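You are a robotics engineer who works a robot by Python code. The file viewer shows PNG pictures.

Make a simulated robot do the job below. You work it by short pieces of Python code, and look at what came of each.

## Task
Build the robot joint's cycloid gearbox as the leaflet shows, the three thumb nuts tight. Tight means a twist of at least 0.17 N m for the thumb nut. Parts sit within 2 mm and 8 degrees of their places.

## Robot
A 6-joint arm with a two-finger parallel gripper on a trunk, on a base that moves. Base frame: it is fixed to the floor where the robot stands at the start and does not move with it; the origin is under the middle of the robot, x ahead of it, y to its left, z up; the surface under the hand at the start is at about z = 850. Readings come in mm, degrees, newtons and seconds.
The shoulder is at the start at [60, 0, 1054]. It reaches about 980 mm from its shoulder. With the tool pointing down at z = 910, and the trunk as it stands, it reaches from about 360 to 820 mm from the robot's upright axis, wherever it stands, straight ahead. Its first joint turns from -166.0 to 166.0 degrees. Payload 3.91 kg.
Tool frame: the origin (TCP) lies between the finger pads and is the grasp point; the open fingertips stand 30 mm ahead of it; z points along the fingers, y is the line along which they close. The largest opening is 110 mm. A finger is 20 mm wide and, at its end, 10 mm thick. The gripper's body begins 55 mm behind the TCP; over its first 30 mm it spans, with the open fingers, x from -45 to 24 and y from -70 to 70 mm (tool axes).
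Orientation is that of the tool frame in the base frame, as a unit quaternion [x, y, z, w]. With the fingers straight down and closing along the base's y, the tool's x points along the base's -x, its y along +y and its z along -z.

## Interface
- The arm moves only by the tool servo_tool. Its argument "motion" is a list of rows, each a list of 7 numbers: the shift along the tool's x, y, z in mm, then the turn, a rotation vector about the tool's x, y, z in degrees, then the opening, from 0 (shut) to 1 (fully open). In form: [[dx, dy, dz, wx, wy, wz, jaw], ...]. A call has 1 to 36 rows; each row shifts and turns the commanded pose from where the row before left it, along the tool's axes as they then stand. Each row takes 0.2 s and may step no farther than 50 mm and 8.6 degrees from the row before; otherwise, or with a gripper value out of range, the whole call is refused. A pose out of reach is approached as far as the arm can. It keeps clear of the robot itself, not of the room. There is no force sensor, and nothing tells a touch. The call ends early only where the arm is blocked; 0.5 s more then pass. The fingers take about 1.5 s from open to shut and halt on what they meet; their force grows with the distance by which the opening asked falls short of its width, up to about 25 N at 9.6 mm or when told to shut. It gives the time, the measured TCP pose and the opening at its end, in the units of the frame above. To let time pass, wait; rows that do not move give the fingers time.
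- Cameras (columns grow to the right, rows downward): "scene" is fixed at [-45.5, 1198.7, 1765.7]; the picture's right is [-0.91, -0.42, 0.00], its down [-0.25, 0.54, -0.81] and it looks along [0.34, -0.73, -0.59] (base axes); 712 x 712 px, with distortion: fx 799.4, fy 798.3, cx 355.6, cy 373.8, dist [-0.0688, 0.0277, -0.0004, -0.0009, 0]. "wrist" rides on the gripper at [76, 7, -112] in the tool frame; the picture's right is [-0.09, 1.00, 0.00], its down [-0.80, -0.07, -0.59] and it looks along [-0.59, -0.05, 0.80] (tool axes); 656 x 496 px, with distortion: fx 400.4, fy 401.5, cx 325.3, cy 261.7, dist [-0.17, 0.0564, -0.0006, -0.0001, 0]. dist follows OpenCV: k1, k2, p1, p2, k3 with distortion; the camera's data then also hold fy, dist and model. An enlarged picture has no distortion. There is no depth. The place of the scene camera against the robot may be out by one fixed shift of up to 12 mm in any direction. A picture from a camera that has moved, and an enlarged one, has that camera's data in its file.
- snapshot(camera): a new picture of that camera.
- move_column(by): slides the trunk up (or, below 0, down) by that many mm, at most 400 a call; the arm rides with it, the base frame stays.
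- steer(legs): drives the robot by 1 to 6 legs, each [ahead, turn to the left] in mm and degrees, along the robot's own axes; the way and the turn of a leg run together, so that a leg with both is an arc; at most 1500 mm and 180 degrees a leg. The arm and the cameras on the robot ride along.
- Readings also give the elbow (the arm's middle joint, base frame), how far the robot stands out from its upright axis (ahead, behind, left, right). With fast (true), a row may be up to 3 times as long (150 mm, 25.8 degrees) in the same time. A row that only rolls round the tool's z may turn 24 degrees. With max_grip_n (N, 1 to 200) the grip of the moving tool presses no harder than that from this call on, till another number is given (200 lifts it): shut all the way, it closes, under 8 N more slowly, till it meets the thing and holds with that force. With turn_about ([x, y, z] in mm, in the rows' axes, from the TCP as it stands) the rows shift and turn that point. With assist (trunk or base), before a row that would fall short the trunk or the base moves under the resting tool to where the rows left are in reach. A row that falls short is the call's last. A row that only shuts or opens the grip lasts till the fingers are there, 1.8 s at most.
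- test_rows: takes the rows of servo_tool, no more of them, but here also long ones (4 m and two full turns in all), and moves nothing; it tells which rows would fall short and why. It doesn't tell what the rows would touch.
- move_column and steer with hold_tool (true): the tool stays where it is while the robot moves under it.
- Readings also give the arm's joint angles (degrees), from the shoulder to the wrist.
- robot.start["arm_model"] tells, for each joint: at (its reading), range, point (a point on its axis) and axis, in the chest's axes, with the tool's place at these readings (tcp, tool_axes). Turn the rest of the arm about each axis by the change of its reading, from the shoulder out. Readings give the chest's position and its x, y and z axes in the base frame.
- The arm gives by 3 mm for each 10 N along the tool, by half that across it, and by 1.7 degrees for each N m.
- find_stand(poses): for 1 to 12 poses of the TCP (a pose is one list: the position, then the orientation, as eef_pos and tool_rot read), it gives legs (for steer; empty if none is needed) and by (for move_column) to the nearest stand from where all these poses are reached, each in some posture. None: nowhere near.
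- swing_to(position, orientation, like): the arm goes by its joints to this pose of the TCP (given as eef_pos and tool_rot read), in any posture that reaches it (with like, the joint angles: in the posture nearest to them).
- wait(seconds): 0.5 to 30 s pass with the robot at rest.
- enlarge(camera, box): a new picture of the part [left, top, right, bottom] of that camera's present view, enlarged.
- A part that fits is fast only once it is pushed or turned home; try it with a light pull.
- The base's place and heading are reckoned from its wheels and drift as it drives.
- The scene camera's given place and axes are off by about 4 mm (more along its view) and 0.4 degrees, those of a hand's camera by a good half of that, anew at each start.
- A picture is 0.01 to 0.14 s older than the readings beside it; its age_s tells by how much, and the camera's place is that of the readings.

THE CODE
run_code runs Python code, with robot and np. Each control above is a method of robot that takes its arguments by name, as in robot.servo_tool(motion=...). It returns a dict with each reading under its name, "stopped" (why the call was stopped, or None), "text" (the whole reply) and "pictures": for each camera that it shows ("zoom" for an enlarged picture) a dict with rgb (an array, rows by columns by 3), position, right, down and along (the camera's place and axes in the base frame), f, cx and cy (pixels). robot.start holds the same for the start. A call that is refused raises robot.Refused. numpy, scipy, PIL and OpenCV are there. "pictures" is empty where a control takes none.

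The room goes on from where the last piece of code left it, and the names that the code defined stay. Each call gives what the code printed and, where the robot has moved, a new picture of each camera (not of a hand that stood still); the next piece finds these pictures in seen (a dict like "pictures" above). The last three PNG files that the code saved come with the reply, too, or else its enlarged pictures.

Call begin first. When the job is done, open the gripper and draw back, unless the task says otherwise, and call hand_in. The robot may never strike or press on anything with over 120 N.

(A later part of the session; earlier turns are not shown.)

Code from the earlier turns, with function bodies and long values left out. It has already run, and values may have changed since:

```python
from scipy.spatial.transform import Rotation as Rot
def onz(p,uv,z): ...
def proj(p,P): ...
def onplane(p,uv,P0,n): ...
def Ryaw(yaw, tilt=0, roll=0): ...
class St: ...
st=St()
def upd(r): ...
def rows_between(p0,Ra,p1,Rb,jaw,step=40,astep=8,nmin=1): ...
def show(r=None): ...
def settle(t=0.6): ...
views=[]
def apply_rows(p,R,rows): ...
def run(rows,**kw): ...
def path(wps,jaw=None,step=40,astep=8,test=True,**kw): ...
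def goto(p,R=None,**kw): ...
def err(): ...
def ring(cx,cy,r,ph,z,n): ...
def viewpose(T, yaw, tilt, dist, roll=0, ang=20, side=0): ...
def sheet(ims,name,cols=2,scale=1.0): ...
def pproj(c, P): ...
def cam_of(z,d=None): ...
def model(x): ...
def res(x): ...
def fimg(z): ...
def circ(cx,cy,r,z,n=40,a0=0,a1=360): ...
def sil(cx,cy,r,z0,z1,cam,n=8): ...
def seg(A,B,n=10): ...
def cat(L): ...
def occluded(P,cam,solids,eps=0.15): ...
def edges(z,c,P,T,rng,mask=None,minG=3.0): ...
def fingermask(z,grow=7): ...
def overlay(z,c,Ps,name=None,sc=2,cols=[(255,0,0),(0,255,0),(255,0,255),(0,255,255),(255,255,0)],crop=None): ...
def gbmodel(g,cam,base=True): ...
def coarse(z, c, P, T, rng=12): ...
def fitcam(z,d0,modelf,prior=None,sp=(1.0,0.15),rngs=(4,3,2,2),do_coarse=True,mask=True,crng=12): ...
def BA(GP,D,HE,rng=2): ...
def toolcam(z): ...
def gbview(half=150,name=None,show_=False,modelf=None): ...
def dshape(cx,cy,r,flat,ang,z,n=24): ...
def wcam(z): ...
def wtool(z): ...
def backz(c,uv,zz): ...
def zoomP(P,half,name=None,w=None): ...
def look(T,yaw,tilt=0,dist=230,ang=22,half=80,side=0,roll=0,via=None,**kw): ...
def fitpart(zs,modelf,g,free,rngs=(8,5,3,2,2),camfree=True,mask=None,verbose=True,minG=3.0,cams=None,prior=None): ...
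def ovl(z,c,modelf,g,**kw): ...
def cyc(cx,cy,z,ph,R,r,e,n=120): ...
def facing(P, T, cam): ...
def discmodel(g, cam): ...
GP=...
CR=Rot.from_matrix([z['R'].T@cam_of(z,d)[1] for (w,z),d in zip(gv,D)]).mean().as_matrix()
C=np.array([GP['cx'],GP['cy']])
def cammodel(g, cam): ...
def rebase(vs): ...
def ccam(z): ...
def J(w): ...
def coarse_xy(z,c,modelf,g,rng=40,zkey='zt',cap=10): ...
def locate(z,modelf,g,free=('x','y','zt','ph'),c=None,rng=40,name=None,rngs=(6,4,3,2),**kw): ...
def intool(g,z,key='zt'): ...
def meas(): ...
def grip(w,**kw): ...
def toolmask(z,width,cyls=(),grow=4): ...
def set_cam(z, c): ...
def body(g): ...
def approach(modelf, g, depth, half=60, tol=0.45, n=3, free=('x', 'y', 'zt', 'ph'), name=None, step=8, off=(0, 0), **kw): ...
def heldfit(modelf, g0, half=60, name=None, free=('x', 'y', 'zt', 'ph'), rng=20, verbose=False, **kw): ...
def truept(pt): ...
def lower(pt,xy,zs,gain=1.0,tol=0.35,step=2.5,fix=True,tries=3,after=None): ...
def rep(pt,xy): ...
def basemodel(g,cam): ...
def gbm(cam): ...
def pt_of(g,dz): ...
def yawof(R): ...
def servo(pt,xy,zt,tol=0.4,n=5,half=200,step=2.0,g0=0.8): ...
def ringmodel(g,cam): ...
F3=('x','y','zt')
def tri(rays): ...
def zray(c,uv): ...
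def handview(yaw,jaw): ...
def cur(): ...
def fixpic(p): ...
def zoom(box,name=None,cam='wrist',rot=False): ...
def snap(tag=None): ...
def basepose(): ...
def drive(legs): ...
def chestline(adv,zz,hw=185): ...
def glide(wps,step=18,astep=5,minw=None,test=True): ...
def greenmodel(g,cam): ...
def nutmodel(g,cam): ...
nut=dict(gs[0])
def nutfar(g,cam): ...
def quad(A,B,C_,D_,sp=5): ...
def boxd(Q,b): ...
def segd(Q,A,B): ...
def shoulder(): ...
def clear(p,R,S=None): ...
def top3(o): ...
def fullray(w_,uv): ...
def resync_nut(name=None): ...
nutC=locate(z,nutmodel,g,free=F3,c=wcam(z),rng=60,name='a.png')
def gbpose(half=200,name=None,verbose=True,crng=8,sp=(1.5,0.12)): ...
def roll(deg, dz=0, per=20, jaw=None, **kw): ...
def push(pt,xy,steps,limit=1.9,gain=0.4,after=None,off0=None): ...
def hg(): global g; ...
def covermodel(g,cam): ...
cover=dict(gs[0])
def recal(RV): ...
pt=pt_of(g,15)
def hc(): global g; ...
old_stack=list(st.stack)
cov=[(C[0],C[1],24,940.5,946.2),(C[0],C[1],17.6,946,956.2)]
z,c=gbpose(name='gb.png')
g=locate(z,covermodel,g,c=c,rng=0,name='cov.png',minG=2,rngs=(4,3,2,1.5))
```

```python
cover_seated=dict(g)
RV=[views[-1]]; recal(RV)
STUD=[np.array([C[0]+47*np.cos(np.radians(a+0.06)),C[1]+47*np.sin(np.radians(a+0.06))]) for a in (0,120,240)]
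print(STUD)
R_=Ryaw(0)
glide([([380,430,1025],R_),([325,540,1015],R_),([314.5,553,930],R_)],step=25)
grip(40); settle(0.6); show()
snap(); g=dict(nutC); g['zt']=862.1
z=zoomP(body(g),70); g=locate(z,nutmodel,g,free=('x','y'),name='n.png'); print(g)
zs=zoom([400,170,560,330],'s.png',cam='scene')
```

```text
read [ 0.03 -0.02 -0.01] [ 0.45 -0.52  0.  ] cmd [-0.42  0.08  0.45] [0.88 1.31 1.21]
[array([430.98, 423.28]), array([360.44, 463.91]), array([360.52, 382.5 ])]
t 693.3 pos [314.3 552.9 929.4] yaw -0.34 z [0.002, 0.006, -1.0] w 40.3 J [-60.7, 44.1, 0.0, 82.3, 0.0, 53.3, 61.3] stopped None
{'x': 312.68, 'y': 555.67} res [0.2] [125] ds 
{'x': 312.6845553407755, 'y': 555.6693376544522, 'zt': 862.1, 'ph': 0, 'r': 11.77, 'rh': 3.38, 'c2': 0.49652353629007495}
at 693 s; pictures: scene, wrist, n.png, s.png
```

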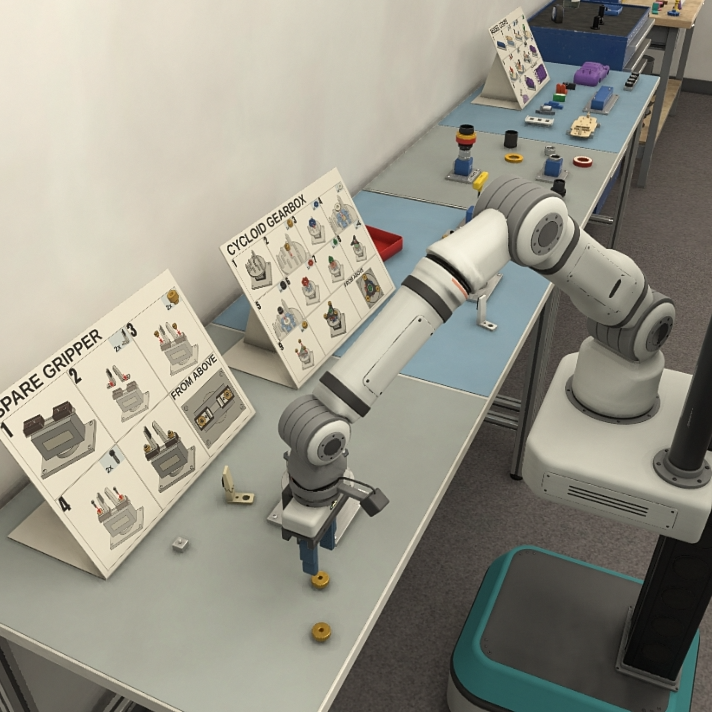

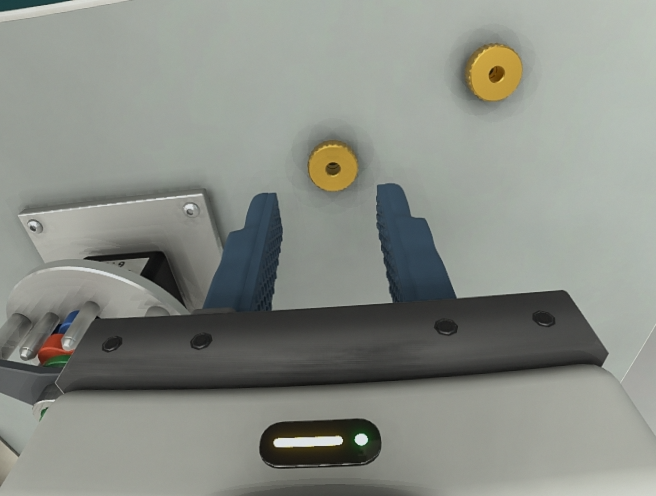

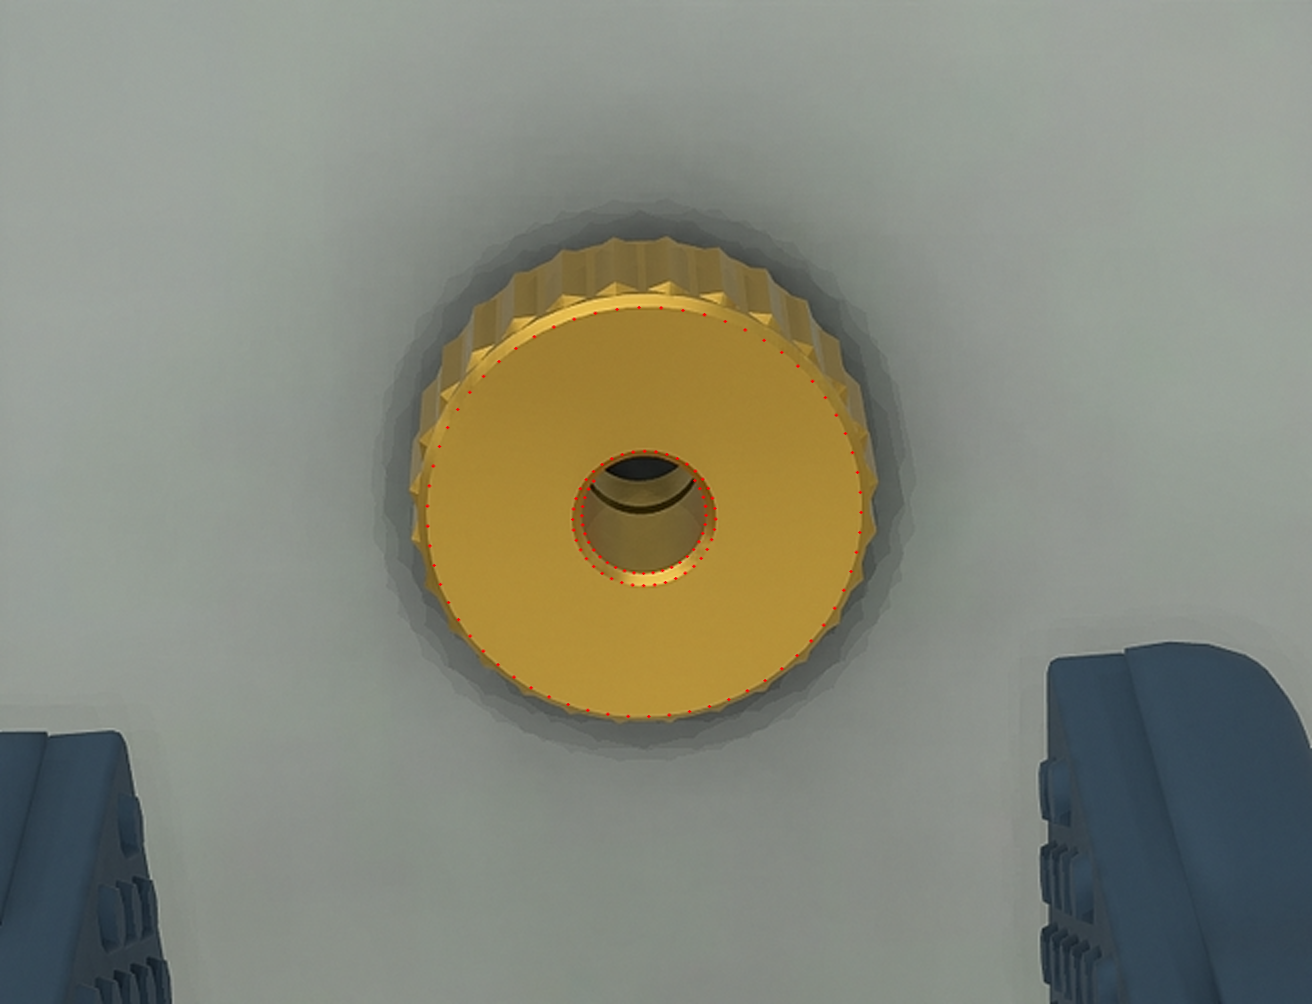

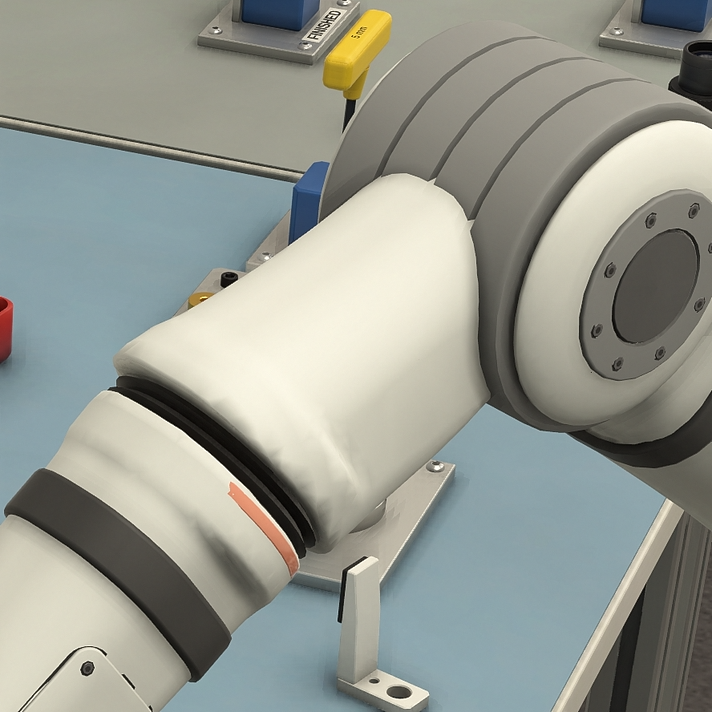

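```python
AX=(-0.15,-0.19)
g,z=approach(nutmodel,g,34,free=F3,n=1,off=AX)
g,z=approach(nutmodel,g,22,free=F3,n=3,off=AX,step=4,name='n.png',tol=0.35); show(); print(g)
```

```text
{'x': 312.72, 'y': 555.16, 'zt': 862.55} res [0.13] [125] ds 
 off by [-0.04 -0.51 -0.45]
{'x': 313.43, 'y': 554.91, 'zt': 863.44} res [0.16] [124] ds 
 off by [-0.71 -0.26 -0.89]
{'x': 313.59, 'y': 555.51, 'zt': 863.24} res [0.14] [125] ds 
 off by [-0.16  0.6   0.2 ]
{'x': 313.65, 'y': 554.79, 'zt': 862.61} res [0.15] [125] ds 
 off by [-0.06 -0.73  0.62]
t 699.7 pos [312.2 556.6 886. ] yaw -0.34 z [0.002, 0.006, -1.0] w 40.3 J [-61.1, 48.0, 0.0, 82.6, 0.0, 49.1, 61.7] stopped None
{'x': 313.65441981648803, 'y': 554.7853803507583, 'zt': 862.6121981755709, 'ph': 0, 'r': 11.77, 'rh': 3.38, 'c2': 0.49652353629007495}
at 700 s; pictures: scene, wrist, n.png
```

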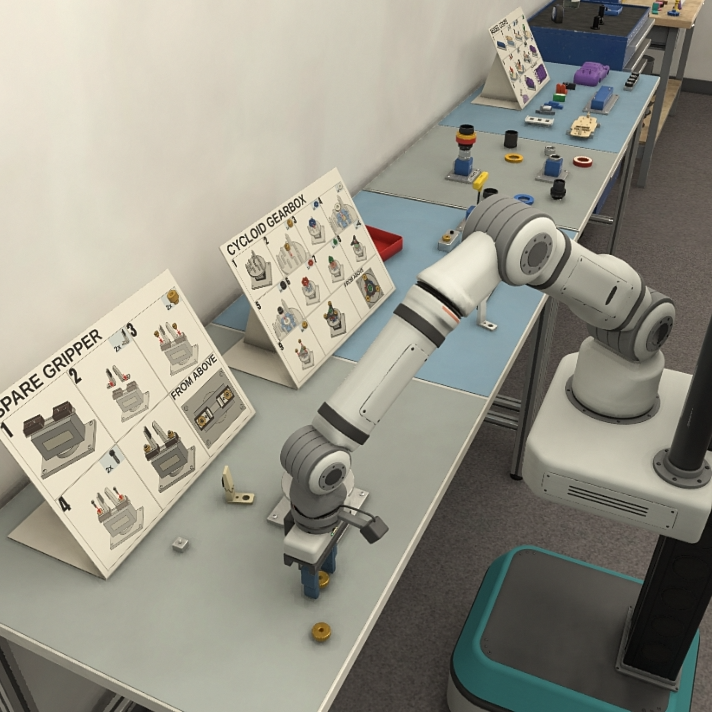

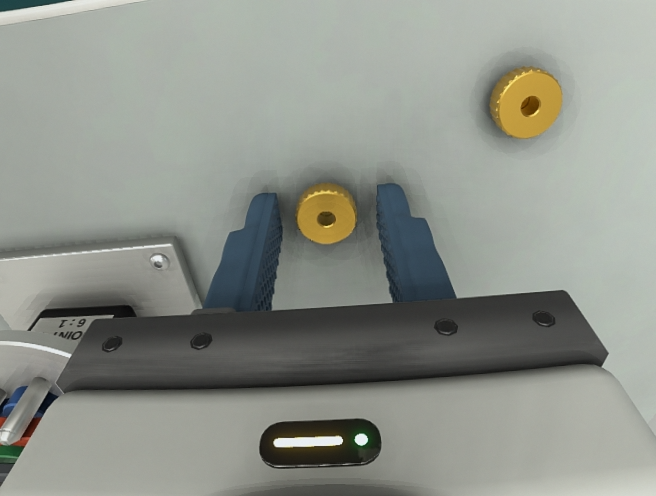

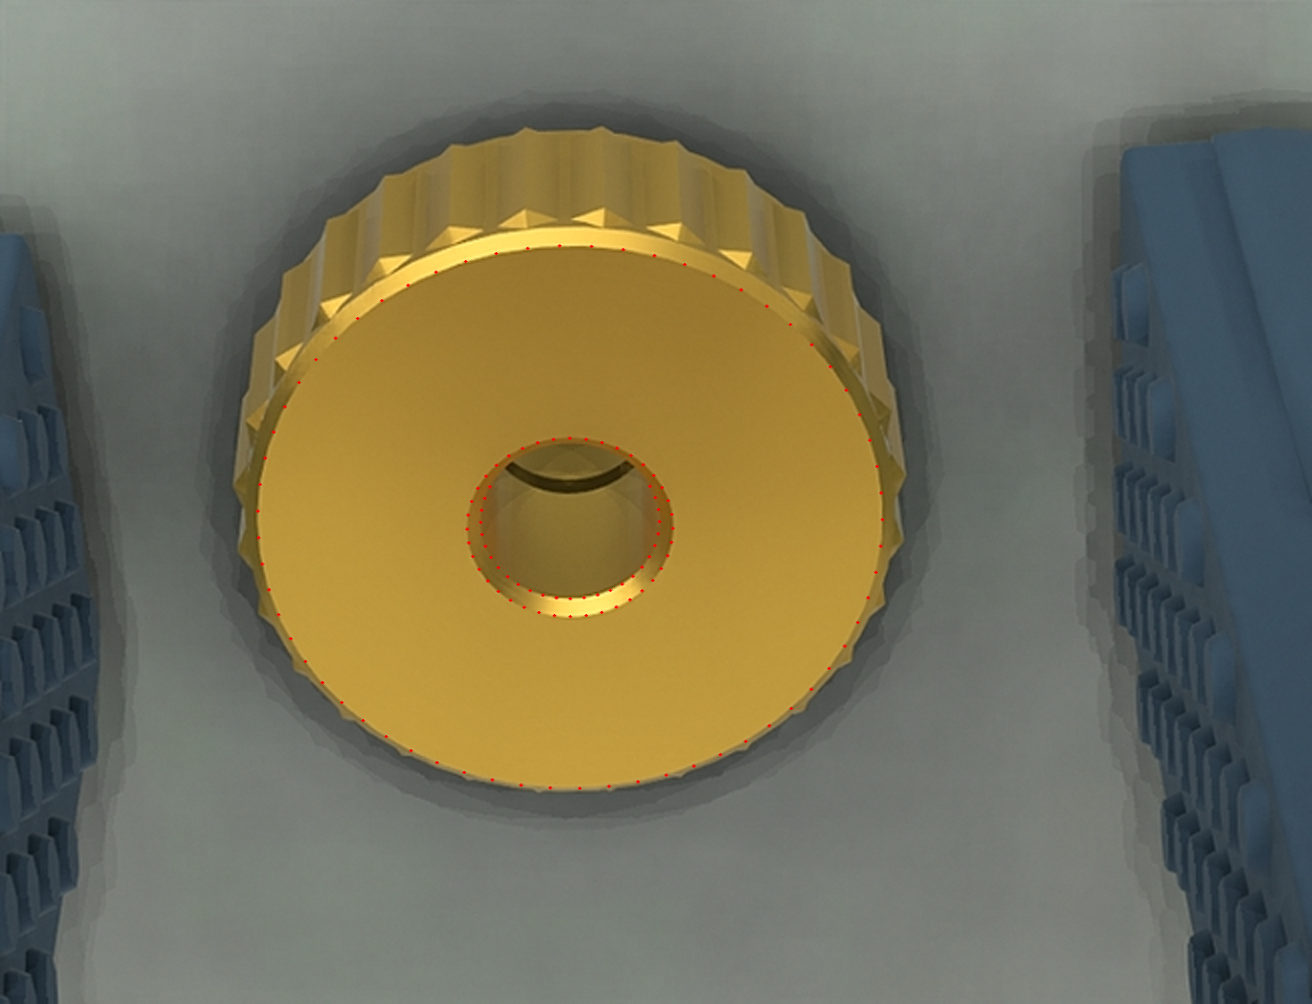

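```python
g['pose']=(st.cp.copy(),st.cR.copy())
grip(28); grip(0); settle(0.5); show()
goto(st.cp+[0,0,15],step=3); settle(0.6)
g=heldfit(nutmodel,g,free=F3,name='n.png'); hn=dict(g); show()
```

```text
t 701.7 pos [312.4 556.7 886.6] yaw -0.34 z [0.002, 0.006, -1.0] w 23.2 J [-61.1, 48.0, 0.0, 82.5, 0.0, 49.2, 61.7] stopped None
held: in tool [ 0.01 -0.07 23.1 ] moved [0.22 0.85 0.48] turned 0.00 w 23.2
t 703.8 pos [312.4 557.1 901.1] yaw -0.34 z [0.002, 0.006, -1.0] w 23.2 J [-61.1, 46.8, 0.0, 82.2, 0.0, 50.7, 61.6] stopped None
at 704 s; pictures: scene, wrist, n.png
```

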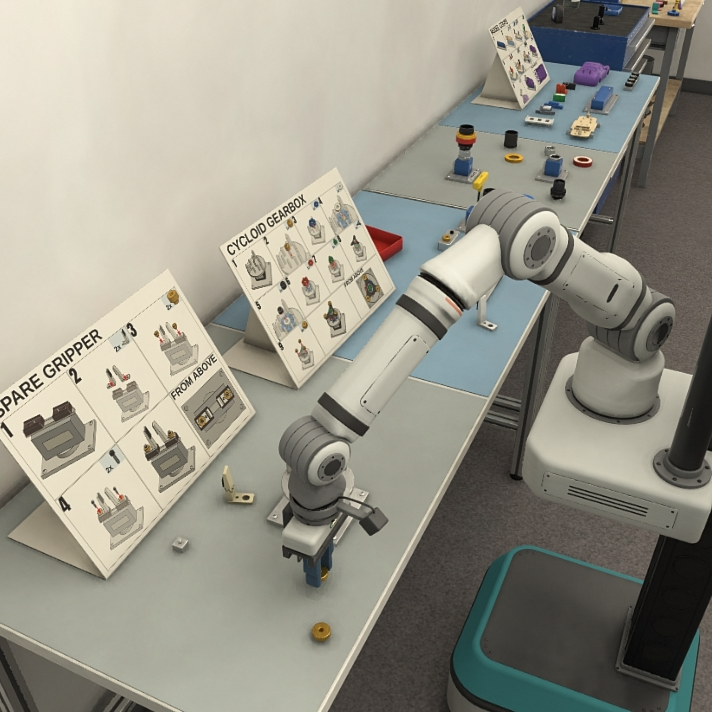

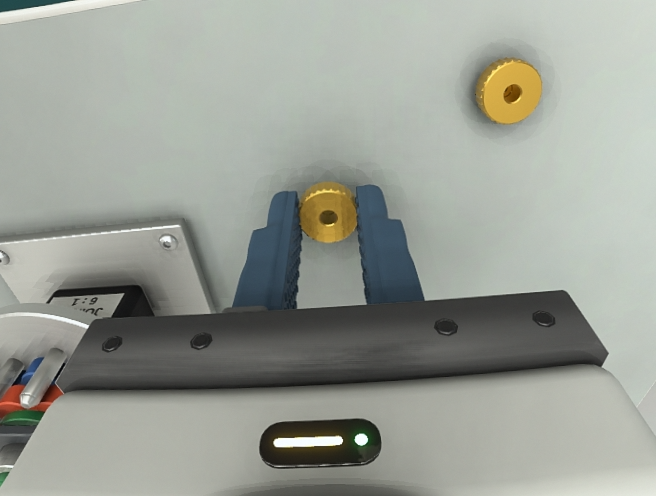

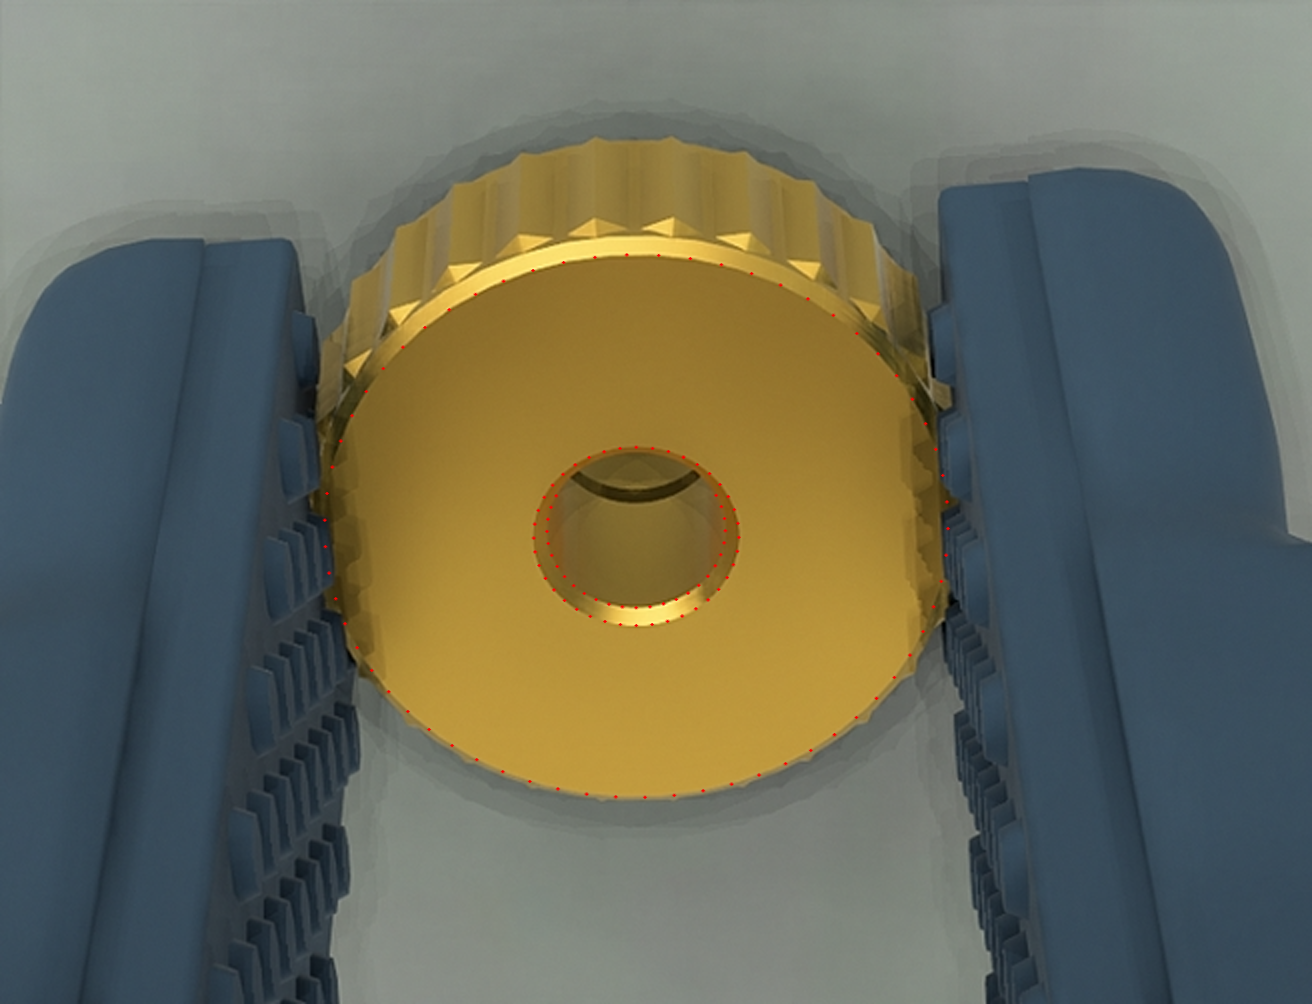

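```python
from scipy.ndimage import map_coordinates
def knurl(z,c,g):
    # angle (deg, mod 15) of the knurl ribs, anticlockwise from above, measured from the tool's x
    R=c[1]@CR.T; a0=np.arctan2(R[1,0],R[0,0]); a=np.radians(np.arange(-45,45,0.25))
    gr=z['rgb'].astype(float).mean(2); out=[]
    for r,dz in ((12.55,0.75),(12.6,0.9)):
        P=np.c_[g['x']+r*np.cos(a0+a),g['y']+r*np.sin(a0+a),np.full(len(a),g['zt']-dz)]
        uv=pproj(c,P); v=map_coordinates(gr,[uv[:,1],uv[:,0]],order=1); v=v-np.polyval(np.polyfit(a,v,3),a)
        out.append(np.sum(v*np.hanning(len(a))*np.exp(1j*24*a)))
    s=np.sum(out); return np.degrees(np.angle(s))/24, abs(s)/len(a)
def nutin(t0=None,name=None,half=50,rng=12):
    # the nut's top centre in the tool frame, and its knurl angle
    t0=st.nt if t0 is None else np.array(t0,float)
    q=st.cp+st.cR@t0; g=dict(nut); g['x'],g['y'],g['zt']=q
    snap(); z=zoomP(q,half); c=ccam(z)
    import io,contextlib
    with contextlib.redirect_stdout(io.StringIO()):
        g=locate(z,nutmodel,g,free=F3,c=c,rng=rng,name=name)
    st.nt=st.cR.T@(body(g)-st.cp); k,a=knurl(z,c,g); st.kn=k; st.nz=z
    return st.nt,k,a
st.nt=pt_of(hn,0)
print(nutin())
st.cyls=[(st.nt[0],st.nt[1],13.5,st.nt[2]-0.5,st.nt[2]+8.5),(st.nt[0],st.nt[1],8,st.nt[2]+8,st.nt[2]+14.5)]
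S=STUD[1]; R_=Ryaw(0)
glide([([314,553,985],R_),([330,520,1012],R_),([S[0],S[1],1008],R_)],step=14,minw=21)
settle(0.6); show(); gbpose(name='gb.png'); print(nutin())
```

```text
(array([ 0.02, -0.06, 23.04]), np.float64(5.673866107896864), np.float64(2.7399766150447737))
t 708.3 pos [ 358.4  463.  1006.8] yaw -0.34 z [0.002, 0.006, -1.0] w 23.2 J [-52.5, 31.9, 0.0, 91.2, 0.0, 56.7, 53.1] stopped None
pnp res 0.15 n 194 tool [ 360.62  461.38 1007.82] tool-cmd [ 0.18 -2.53 -0.18] rot-cmd [ 0.26 -0.09 -0.16]
(array([-0.06, -0.09, 23.21]), np.float64(4.8347902388518955), np.float64(1.4937838271015857))
at 708 s; pictures: scene, wrist, gb.png
```

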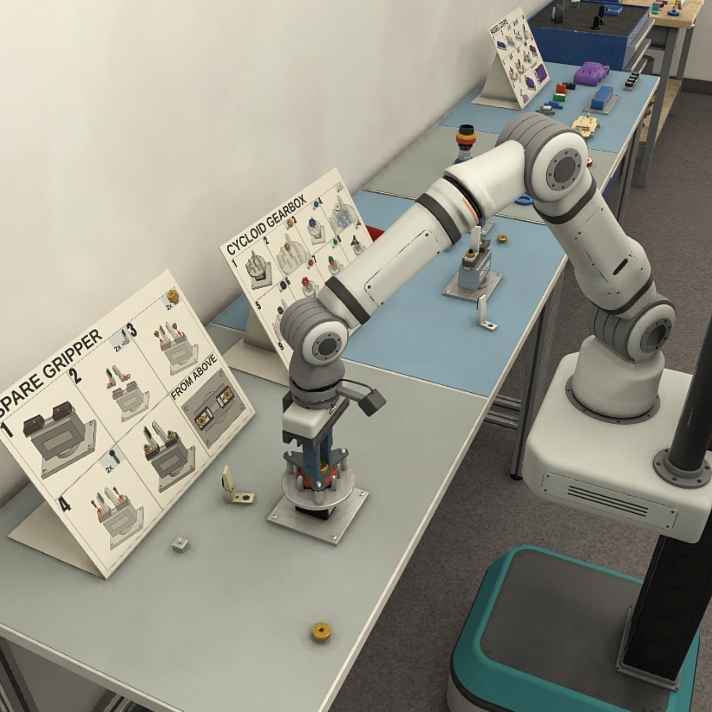

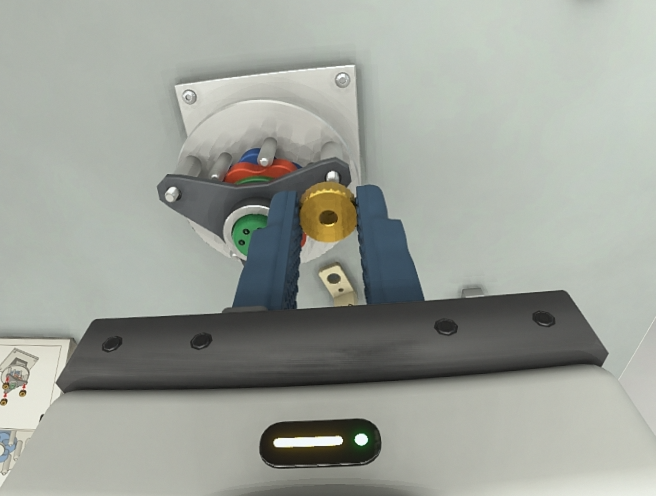

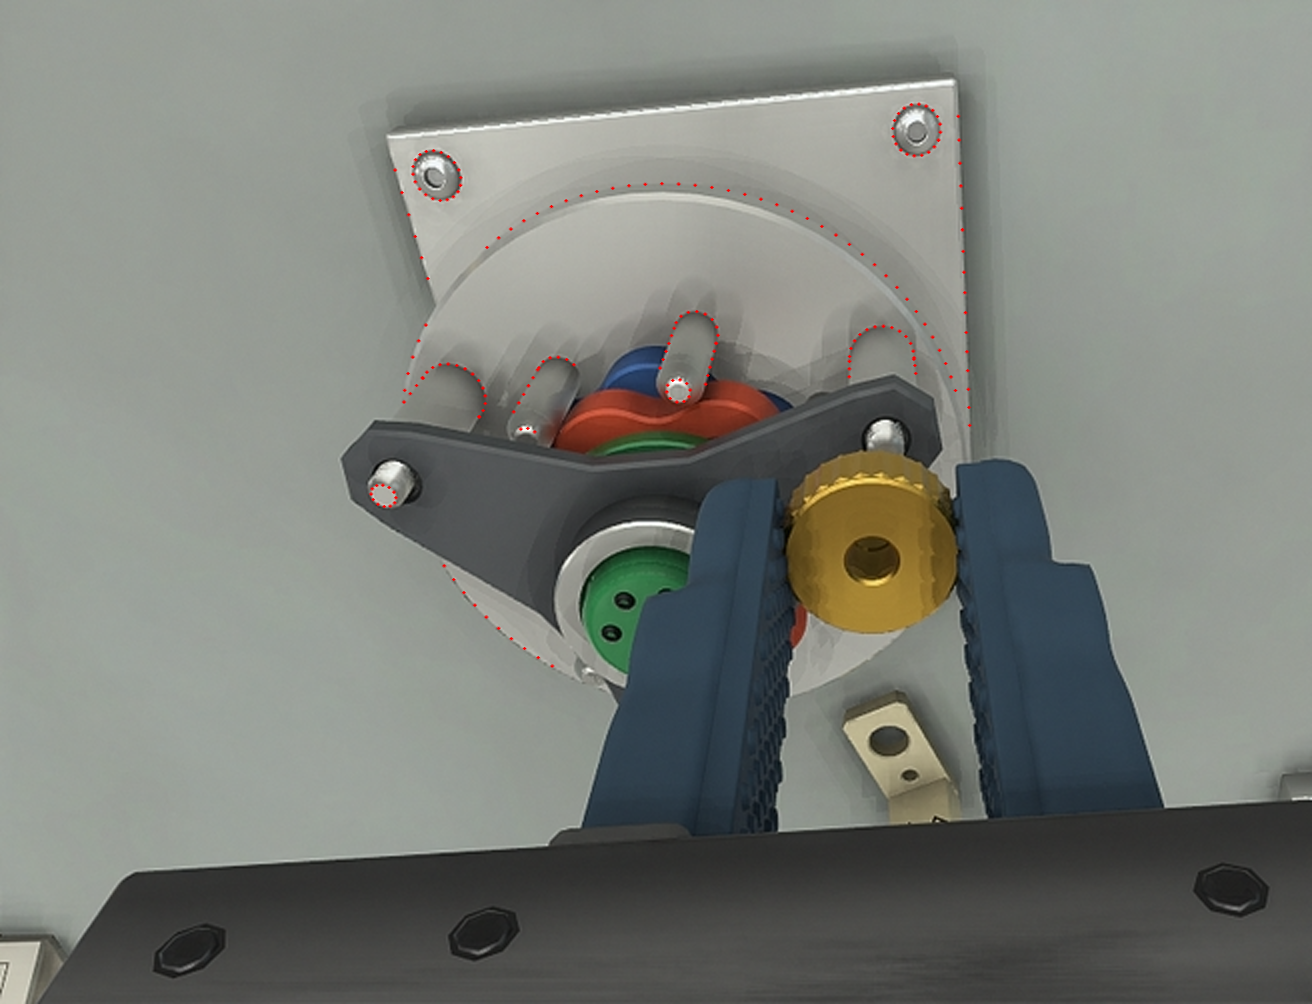

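```python
pt=st.nt+[0,0,14]
print(servo(pt,S,958.5,tol=0.4))
for k in range(3):
    roll(-70,per=14); settle(0.6); gbpose(name='gb%d.png'%k); rep(pt,S); print(nutin())
show()
```

```text
at [  0.07   1.18 959.01] tool-cmd [ 0.18 -0.86  0.33] [-52.7, 33.0, 0.0, 91.2, 0.0, 55.5, 53.3]
at [ -0.25   0.   958.69] tool-cmd [-0.09 -1.38  0.36] [-52.7, 32.9, 0.0, 91.5, 0.0, 55.4, 53.2]
True
pnp res 0.17 n 180 tool [360.48 464.19 995.59] tool-cmd [ 0.32 -1.03  0.05] rot-cmd [ 0.26  0.3  -0.33]
at [ -0.05   0.48 958.37] tool-cmd [ 0.32 -1.03  0.05] [-52.6, 33.1, 0.0, 91.2, 0.4, 55.7, -16.9]
(array([-0.05, -0.08, 23.19]), np.float64(2.709810542010325), np.float64(5.546586104829169))
pnp res 0.23 n 160 tool [360.96 464.76 996.15] tool-cmd [ 0.8  -0.46  0.61] rot-cmd [ 0.36  0.14 -0.31]
at [  0.44   1.19 958.94] tool-cmd [ 0.8  -0.46  0.61] [-52.6, 33.1, 0.0, 91.2, 0.4, 55.5, -86.9]
(array([-0.05, -0.09, 23.2 ]), np.float64(1.1211494132314177), np.float64(1.5726460508368938))
pnp res 0.20 n 203 tool [360.93 464.66 996.21] tool-cmd [ 0.77 -0.56  0.67] rot-cmd [ 0.27  0.15 -0.26]
at [  0.3    0.97 958.99] tool-cmd [ 0.77 -0.56  0.67] [-52.6, 33.1, 0.0, 91.1, 0.3, 55.7, -156.8]
(array([-0.05, -0.09, 23.22]), np.float64(1.332415407507249), np.float64(2.99962463558219))
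t 717.8 pos [358.5 466.4 996.2] yaw -150.34 z [-0.003, 0.005, -1.0] w 23.2 J [-52.6, 33.1, 0.0, 91.1, 0.3, 55.7, -156.8] stopped None
at 718 s; pictures: scene, wrist, gb0.png, gb1.png, gb2.png
```

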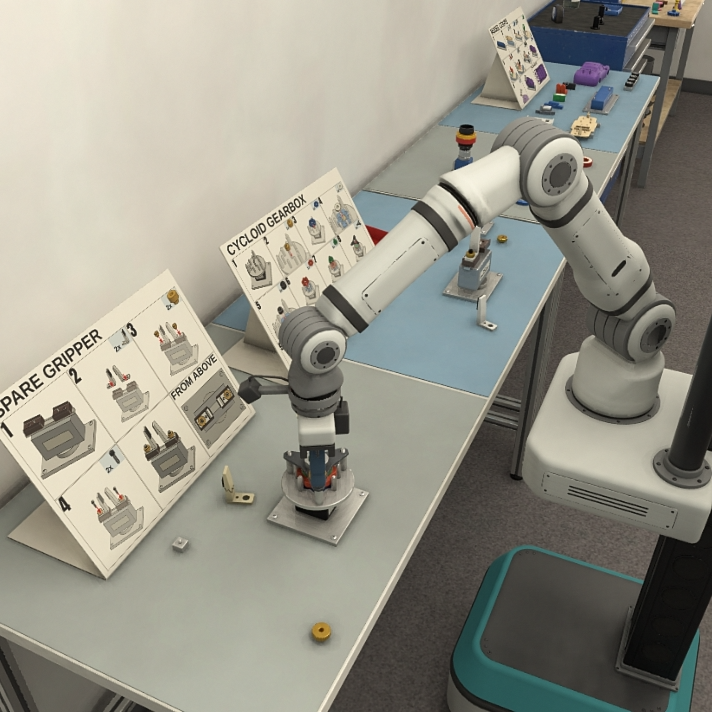

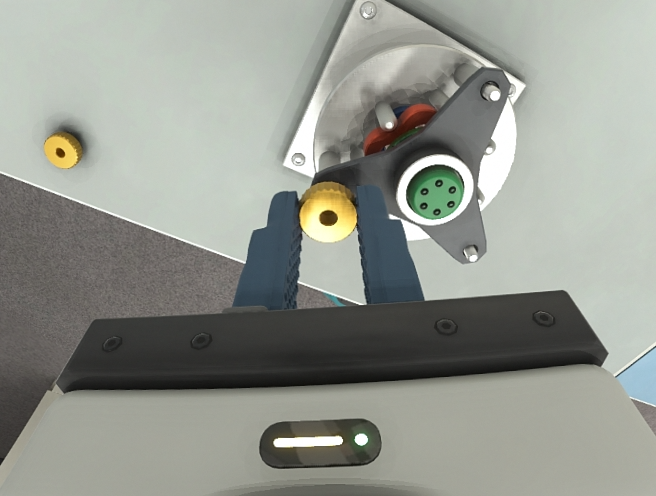

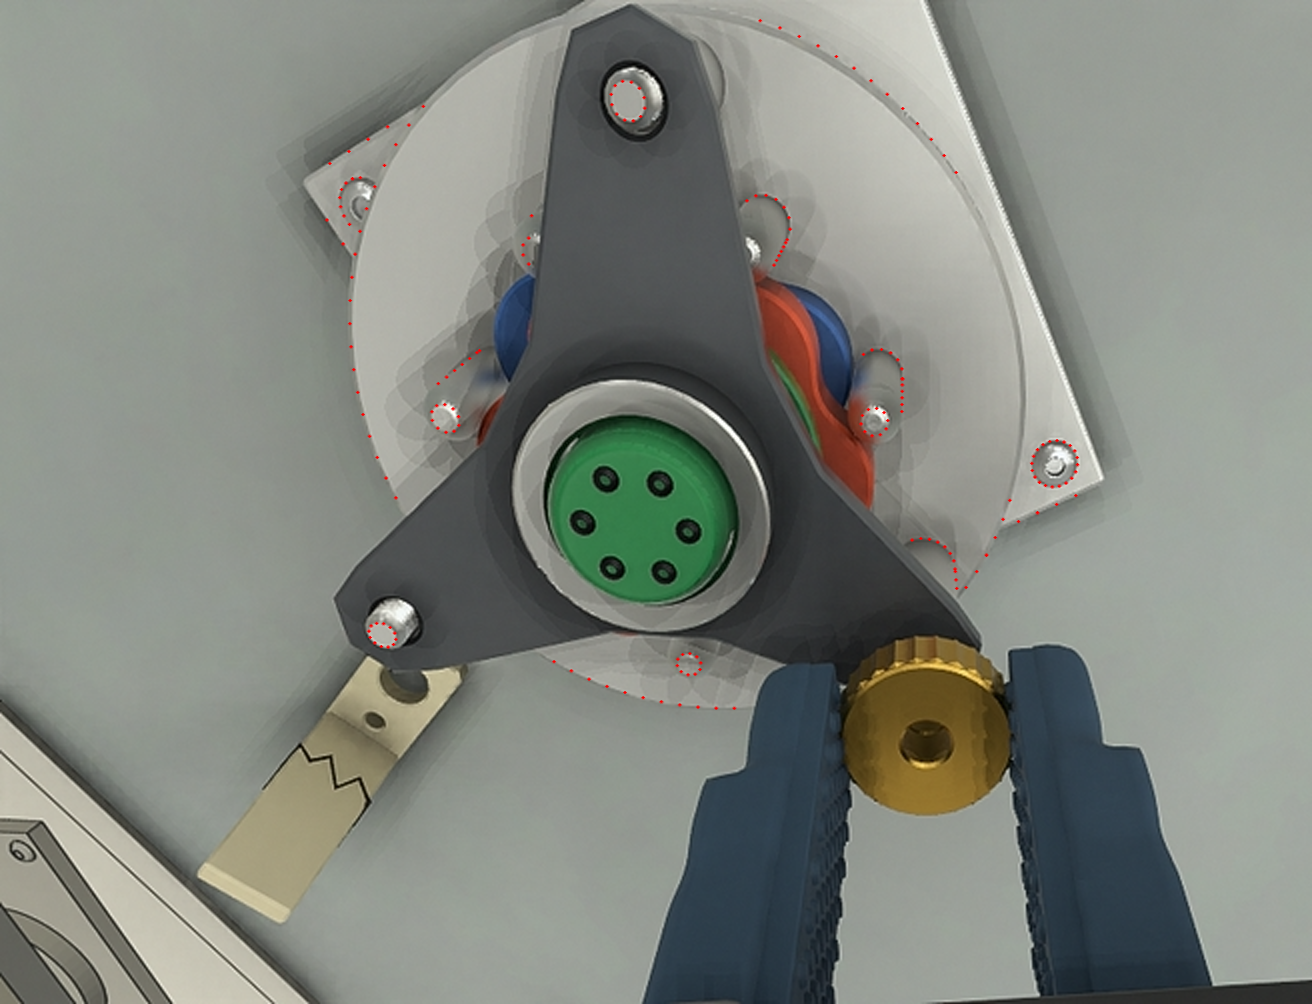

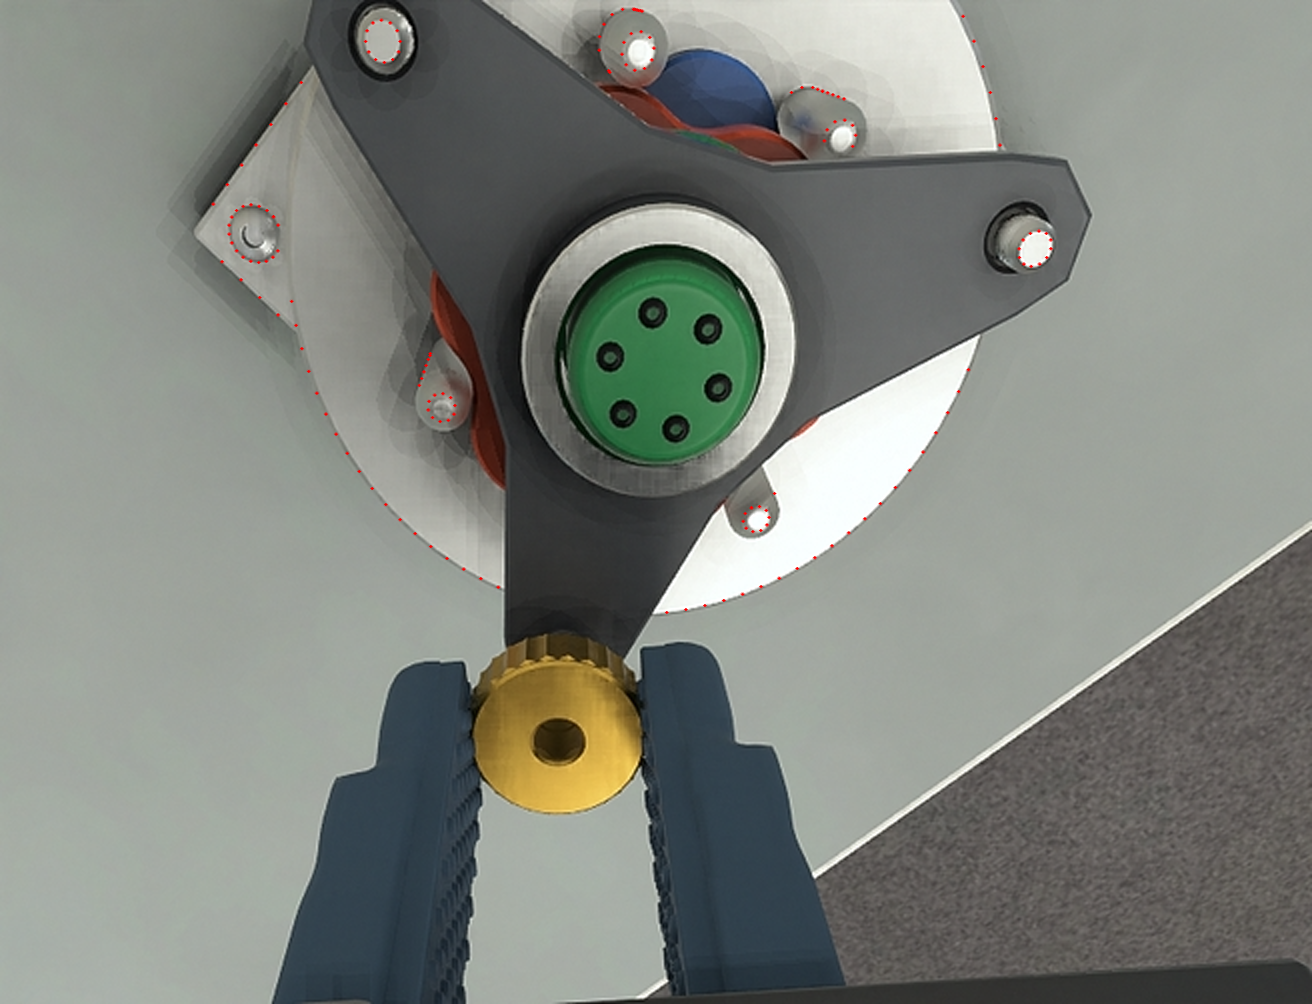

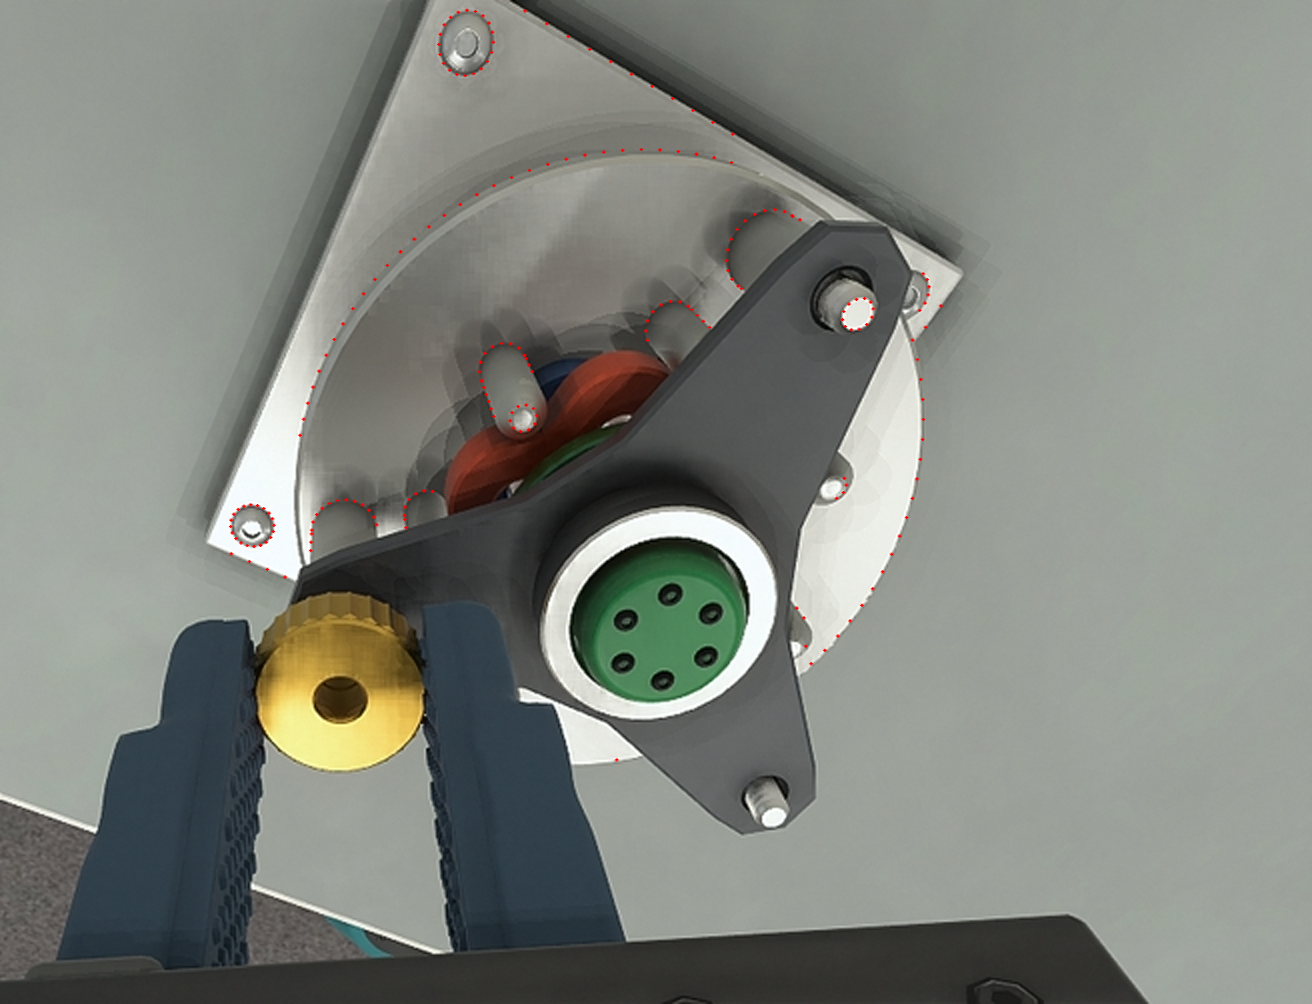

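```python
pt=st.nt+[0,0,14]
print(servo(pt,S,954,tol=0.35))
print(push(pt,S,[1.2,1,1,1,1,1,1,1],limit=1.3,after=lambda: print('   nut',nutin())))
show()
```

```text
at [ -0.36   0.08 953.44] tool-cmd [ 0.37 -0.66  0.11] [-52.6, 33.3, 0.0, 91.6, 0.3, 54.9, -156.8]
at [ -0.35   0.1  953.47] tool-cmd [ 0.18 -0.6  -0.25] [-52.6, 33.3, 0.0, 91.6, 0.3, 54.9, -156.8]
at [  1.09  -0.28 954.15] tool-cmd [ 1.41 -0.93  0.06] [-52.5, 33.4, 0.0, 91.5, 0.3, 55.0, -156.9]
at [  0.29  -0.61 953.73] tool-cmd [ 1.22 -1.41 -0.25] [-52.5, 33.3, 0.0, 91.7, 0.3, 54.9, -156.9]
at [ -0.     0.37 954.36] tool-cmd [ 1.1  -0.77  0.18] [-52.6, 33.3, 0.0, 91.5, 0.3, 55.0, -156.8]
False
at [ -0.68   0.29 953.44] tool-cmd [ 0.43 -0.68  0.46] [-52.7, 33.3, 0.0, 91.6, 0.3, 54.9, -156.8]
   nut (array([ 0.02, -0.06, 23.06]), np.float64(1.424813500187364), np.float64(3.160135329580866))
at [  0.26  -0.87 952.48] tool-cmd [ 1.09 -1.72  0.51] [-52.5, 33.4, 0.0, 91.8, 0.3, 54.7, -156.9]
   nut (array([-0.06, -0.09, 23.23]), np.float64(1.3255991985816882), np.float64(3.149056287640557))
at [ -0.    -0.03 950.43] tool-cmd [ 0.96 -1.24 -0.55] [-52.6, 33.6, 0.0, 91.8, 0.4, 54.6, -156.9]
   nut (array([ 0.03, -0.1 , 23.5 ]), np.float64(1.3120872277237454), np.float64(2.9424428529275284))
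at [ -0.01  -0.04 950.39] tool-cmd [ 0.98 -1.23  0.42] [-52.6, 33.7, 0.0, 91.6, 0.4, 54.7, -156.9]
   nut (array([ 0.  , -0.1 , 23.53]), np.float64(1.362885691191171), np.float64(3.0440832903396147))
at [  0.    -0.03 950.41] tool-cmd [ 0.96 -1.26  1.44] [-52.6, 33.6, 0.0, 91.7, 0.3, 54.6, -156.9]
   nut (array([ 0.  , -0.1 , 23.53]), np.float64(1.3012335622235736), np.float64(2.9280462080248886))
at [ -0.    -0.01 950.41] tool-cmd [ 0.94 -1.27  2.43] [-52.6, 33.6, 0.0, 91.7, 0.3, 54.6, -156.9]
   nut (array([ 0.02, -0.1 , 23.5 ]), np.float64(1.2945964623964883), np.float64(2.7841723120569344))
resisted
False
t 730.1 pos [358.1 465.3 987.2] yaw -150.45 z [-0.005, 0.003, -1.0] w 22.9 J [-52.6, 33.6, 0.0, 91.7, 0.3, 54.6, -156.9] stopped None
at 730 s; pictures: scene, wrist, 1748_zoom.png, 1753_zoom.png, 1755_zoom.png
```

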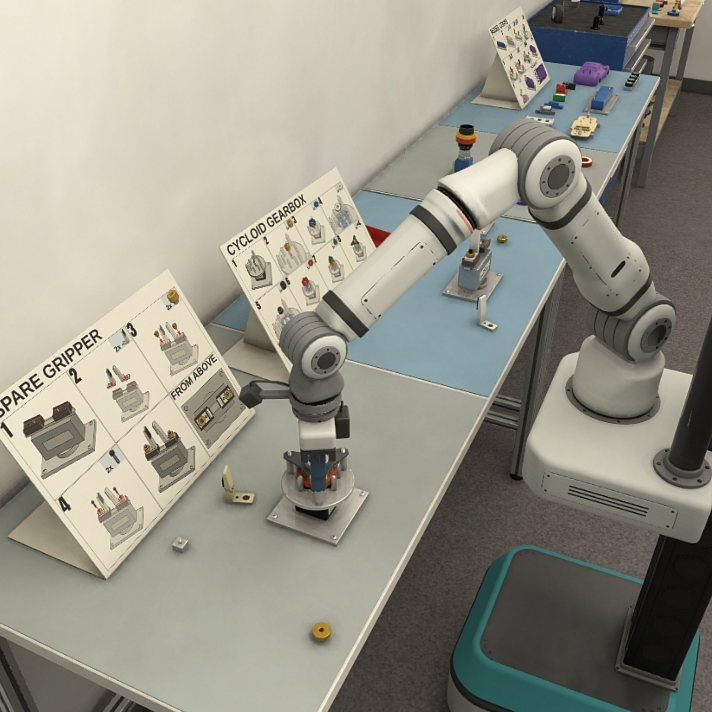

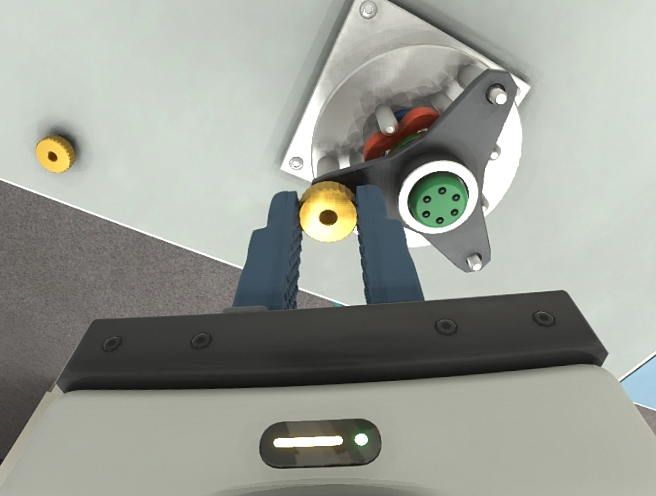

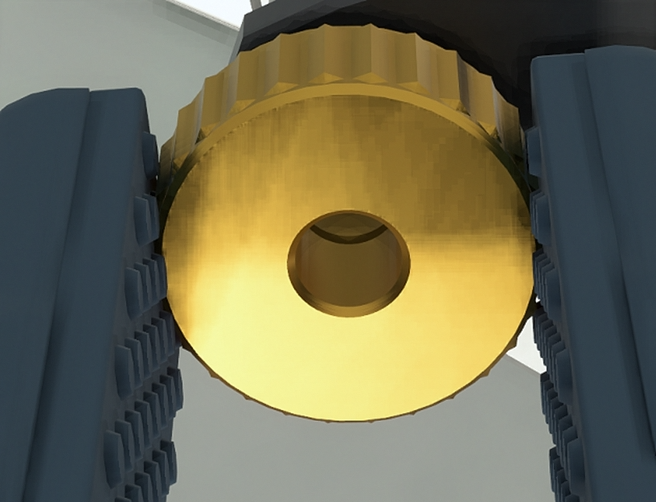

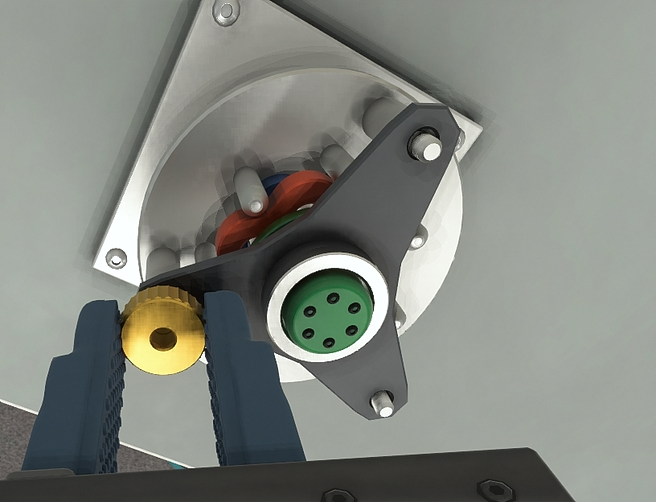

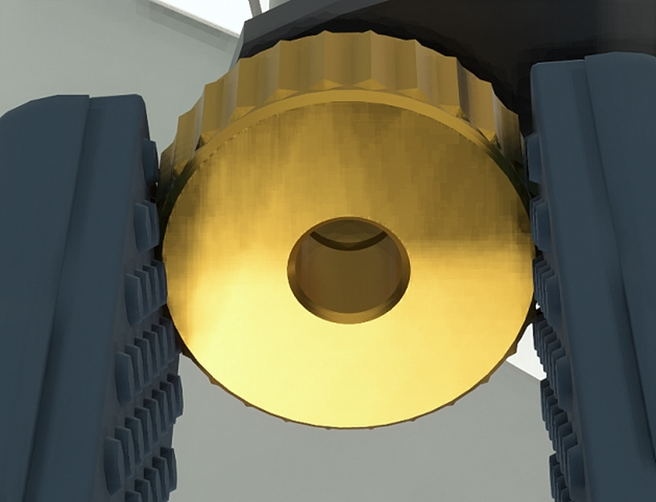

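```python
def nstat(tag='',name=None):
    gbpose(verbose=False); t,k,a=nutin(name=name)
    q=truept(t)-[S[0],S[1],0]
    print(tag,'nut top',q,'in tool',t,'kn %.1f'%k,'tool-cmd',st.tp-st.cp,'rot %.2f'%np.degrees(Rot.from_matrix(st.tR@st.cR.T).as_rotvec())[2],'J7',st.r['joint angles'][6],'w',st.r['width'])
    return q
goto(st.cp+[0,0,0.6],step=1)
ims=[]
for k in range(4):
    roll(78,dz=0.15,per=13); settle(0.5); nstat(k); ims.append(st.nz['rgb'])
sheet(ims,'sh.png')
```

```text
0 nut top [  0.04  -0.09 964.43] in tool [ 0.05 -0.08 23.41] kn 2.3 tool-cmd [ 0.62 -1.23  2.19] rot -0.34 J7 -78.5 w 22.9
1 nut top [ -0.02   0.03 963.64] in tool [-0.05 -0.08 23.52] kn 2.5 tool-cmd [ 0.59 -1.07  1.67] rot -0.28 J7 -0.6 w 22.9
2 nut top [  0.01   0.19 963.83] in tool [ 0.1  -0.06 23.29] kn 5.2 tool-cmd [ 0.91 -0.95  1.77] rot -0.45 J7 77.3 w 22.9
3 nut top [  0.14   0.18 963.68] in tool [ 0.25 -0.06 22.97] kn 3.0 tool-cmd [ 0.85 -1.27  1.45] rot -0.51 J7 155.4 w 22.9
at 739 s; pictures: scene, wrist, sh.png
```

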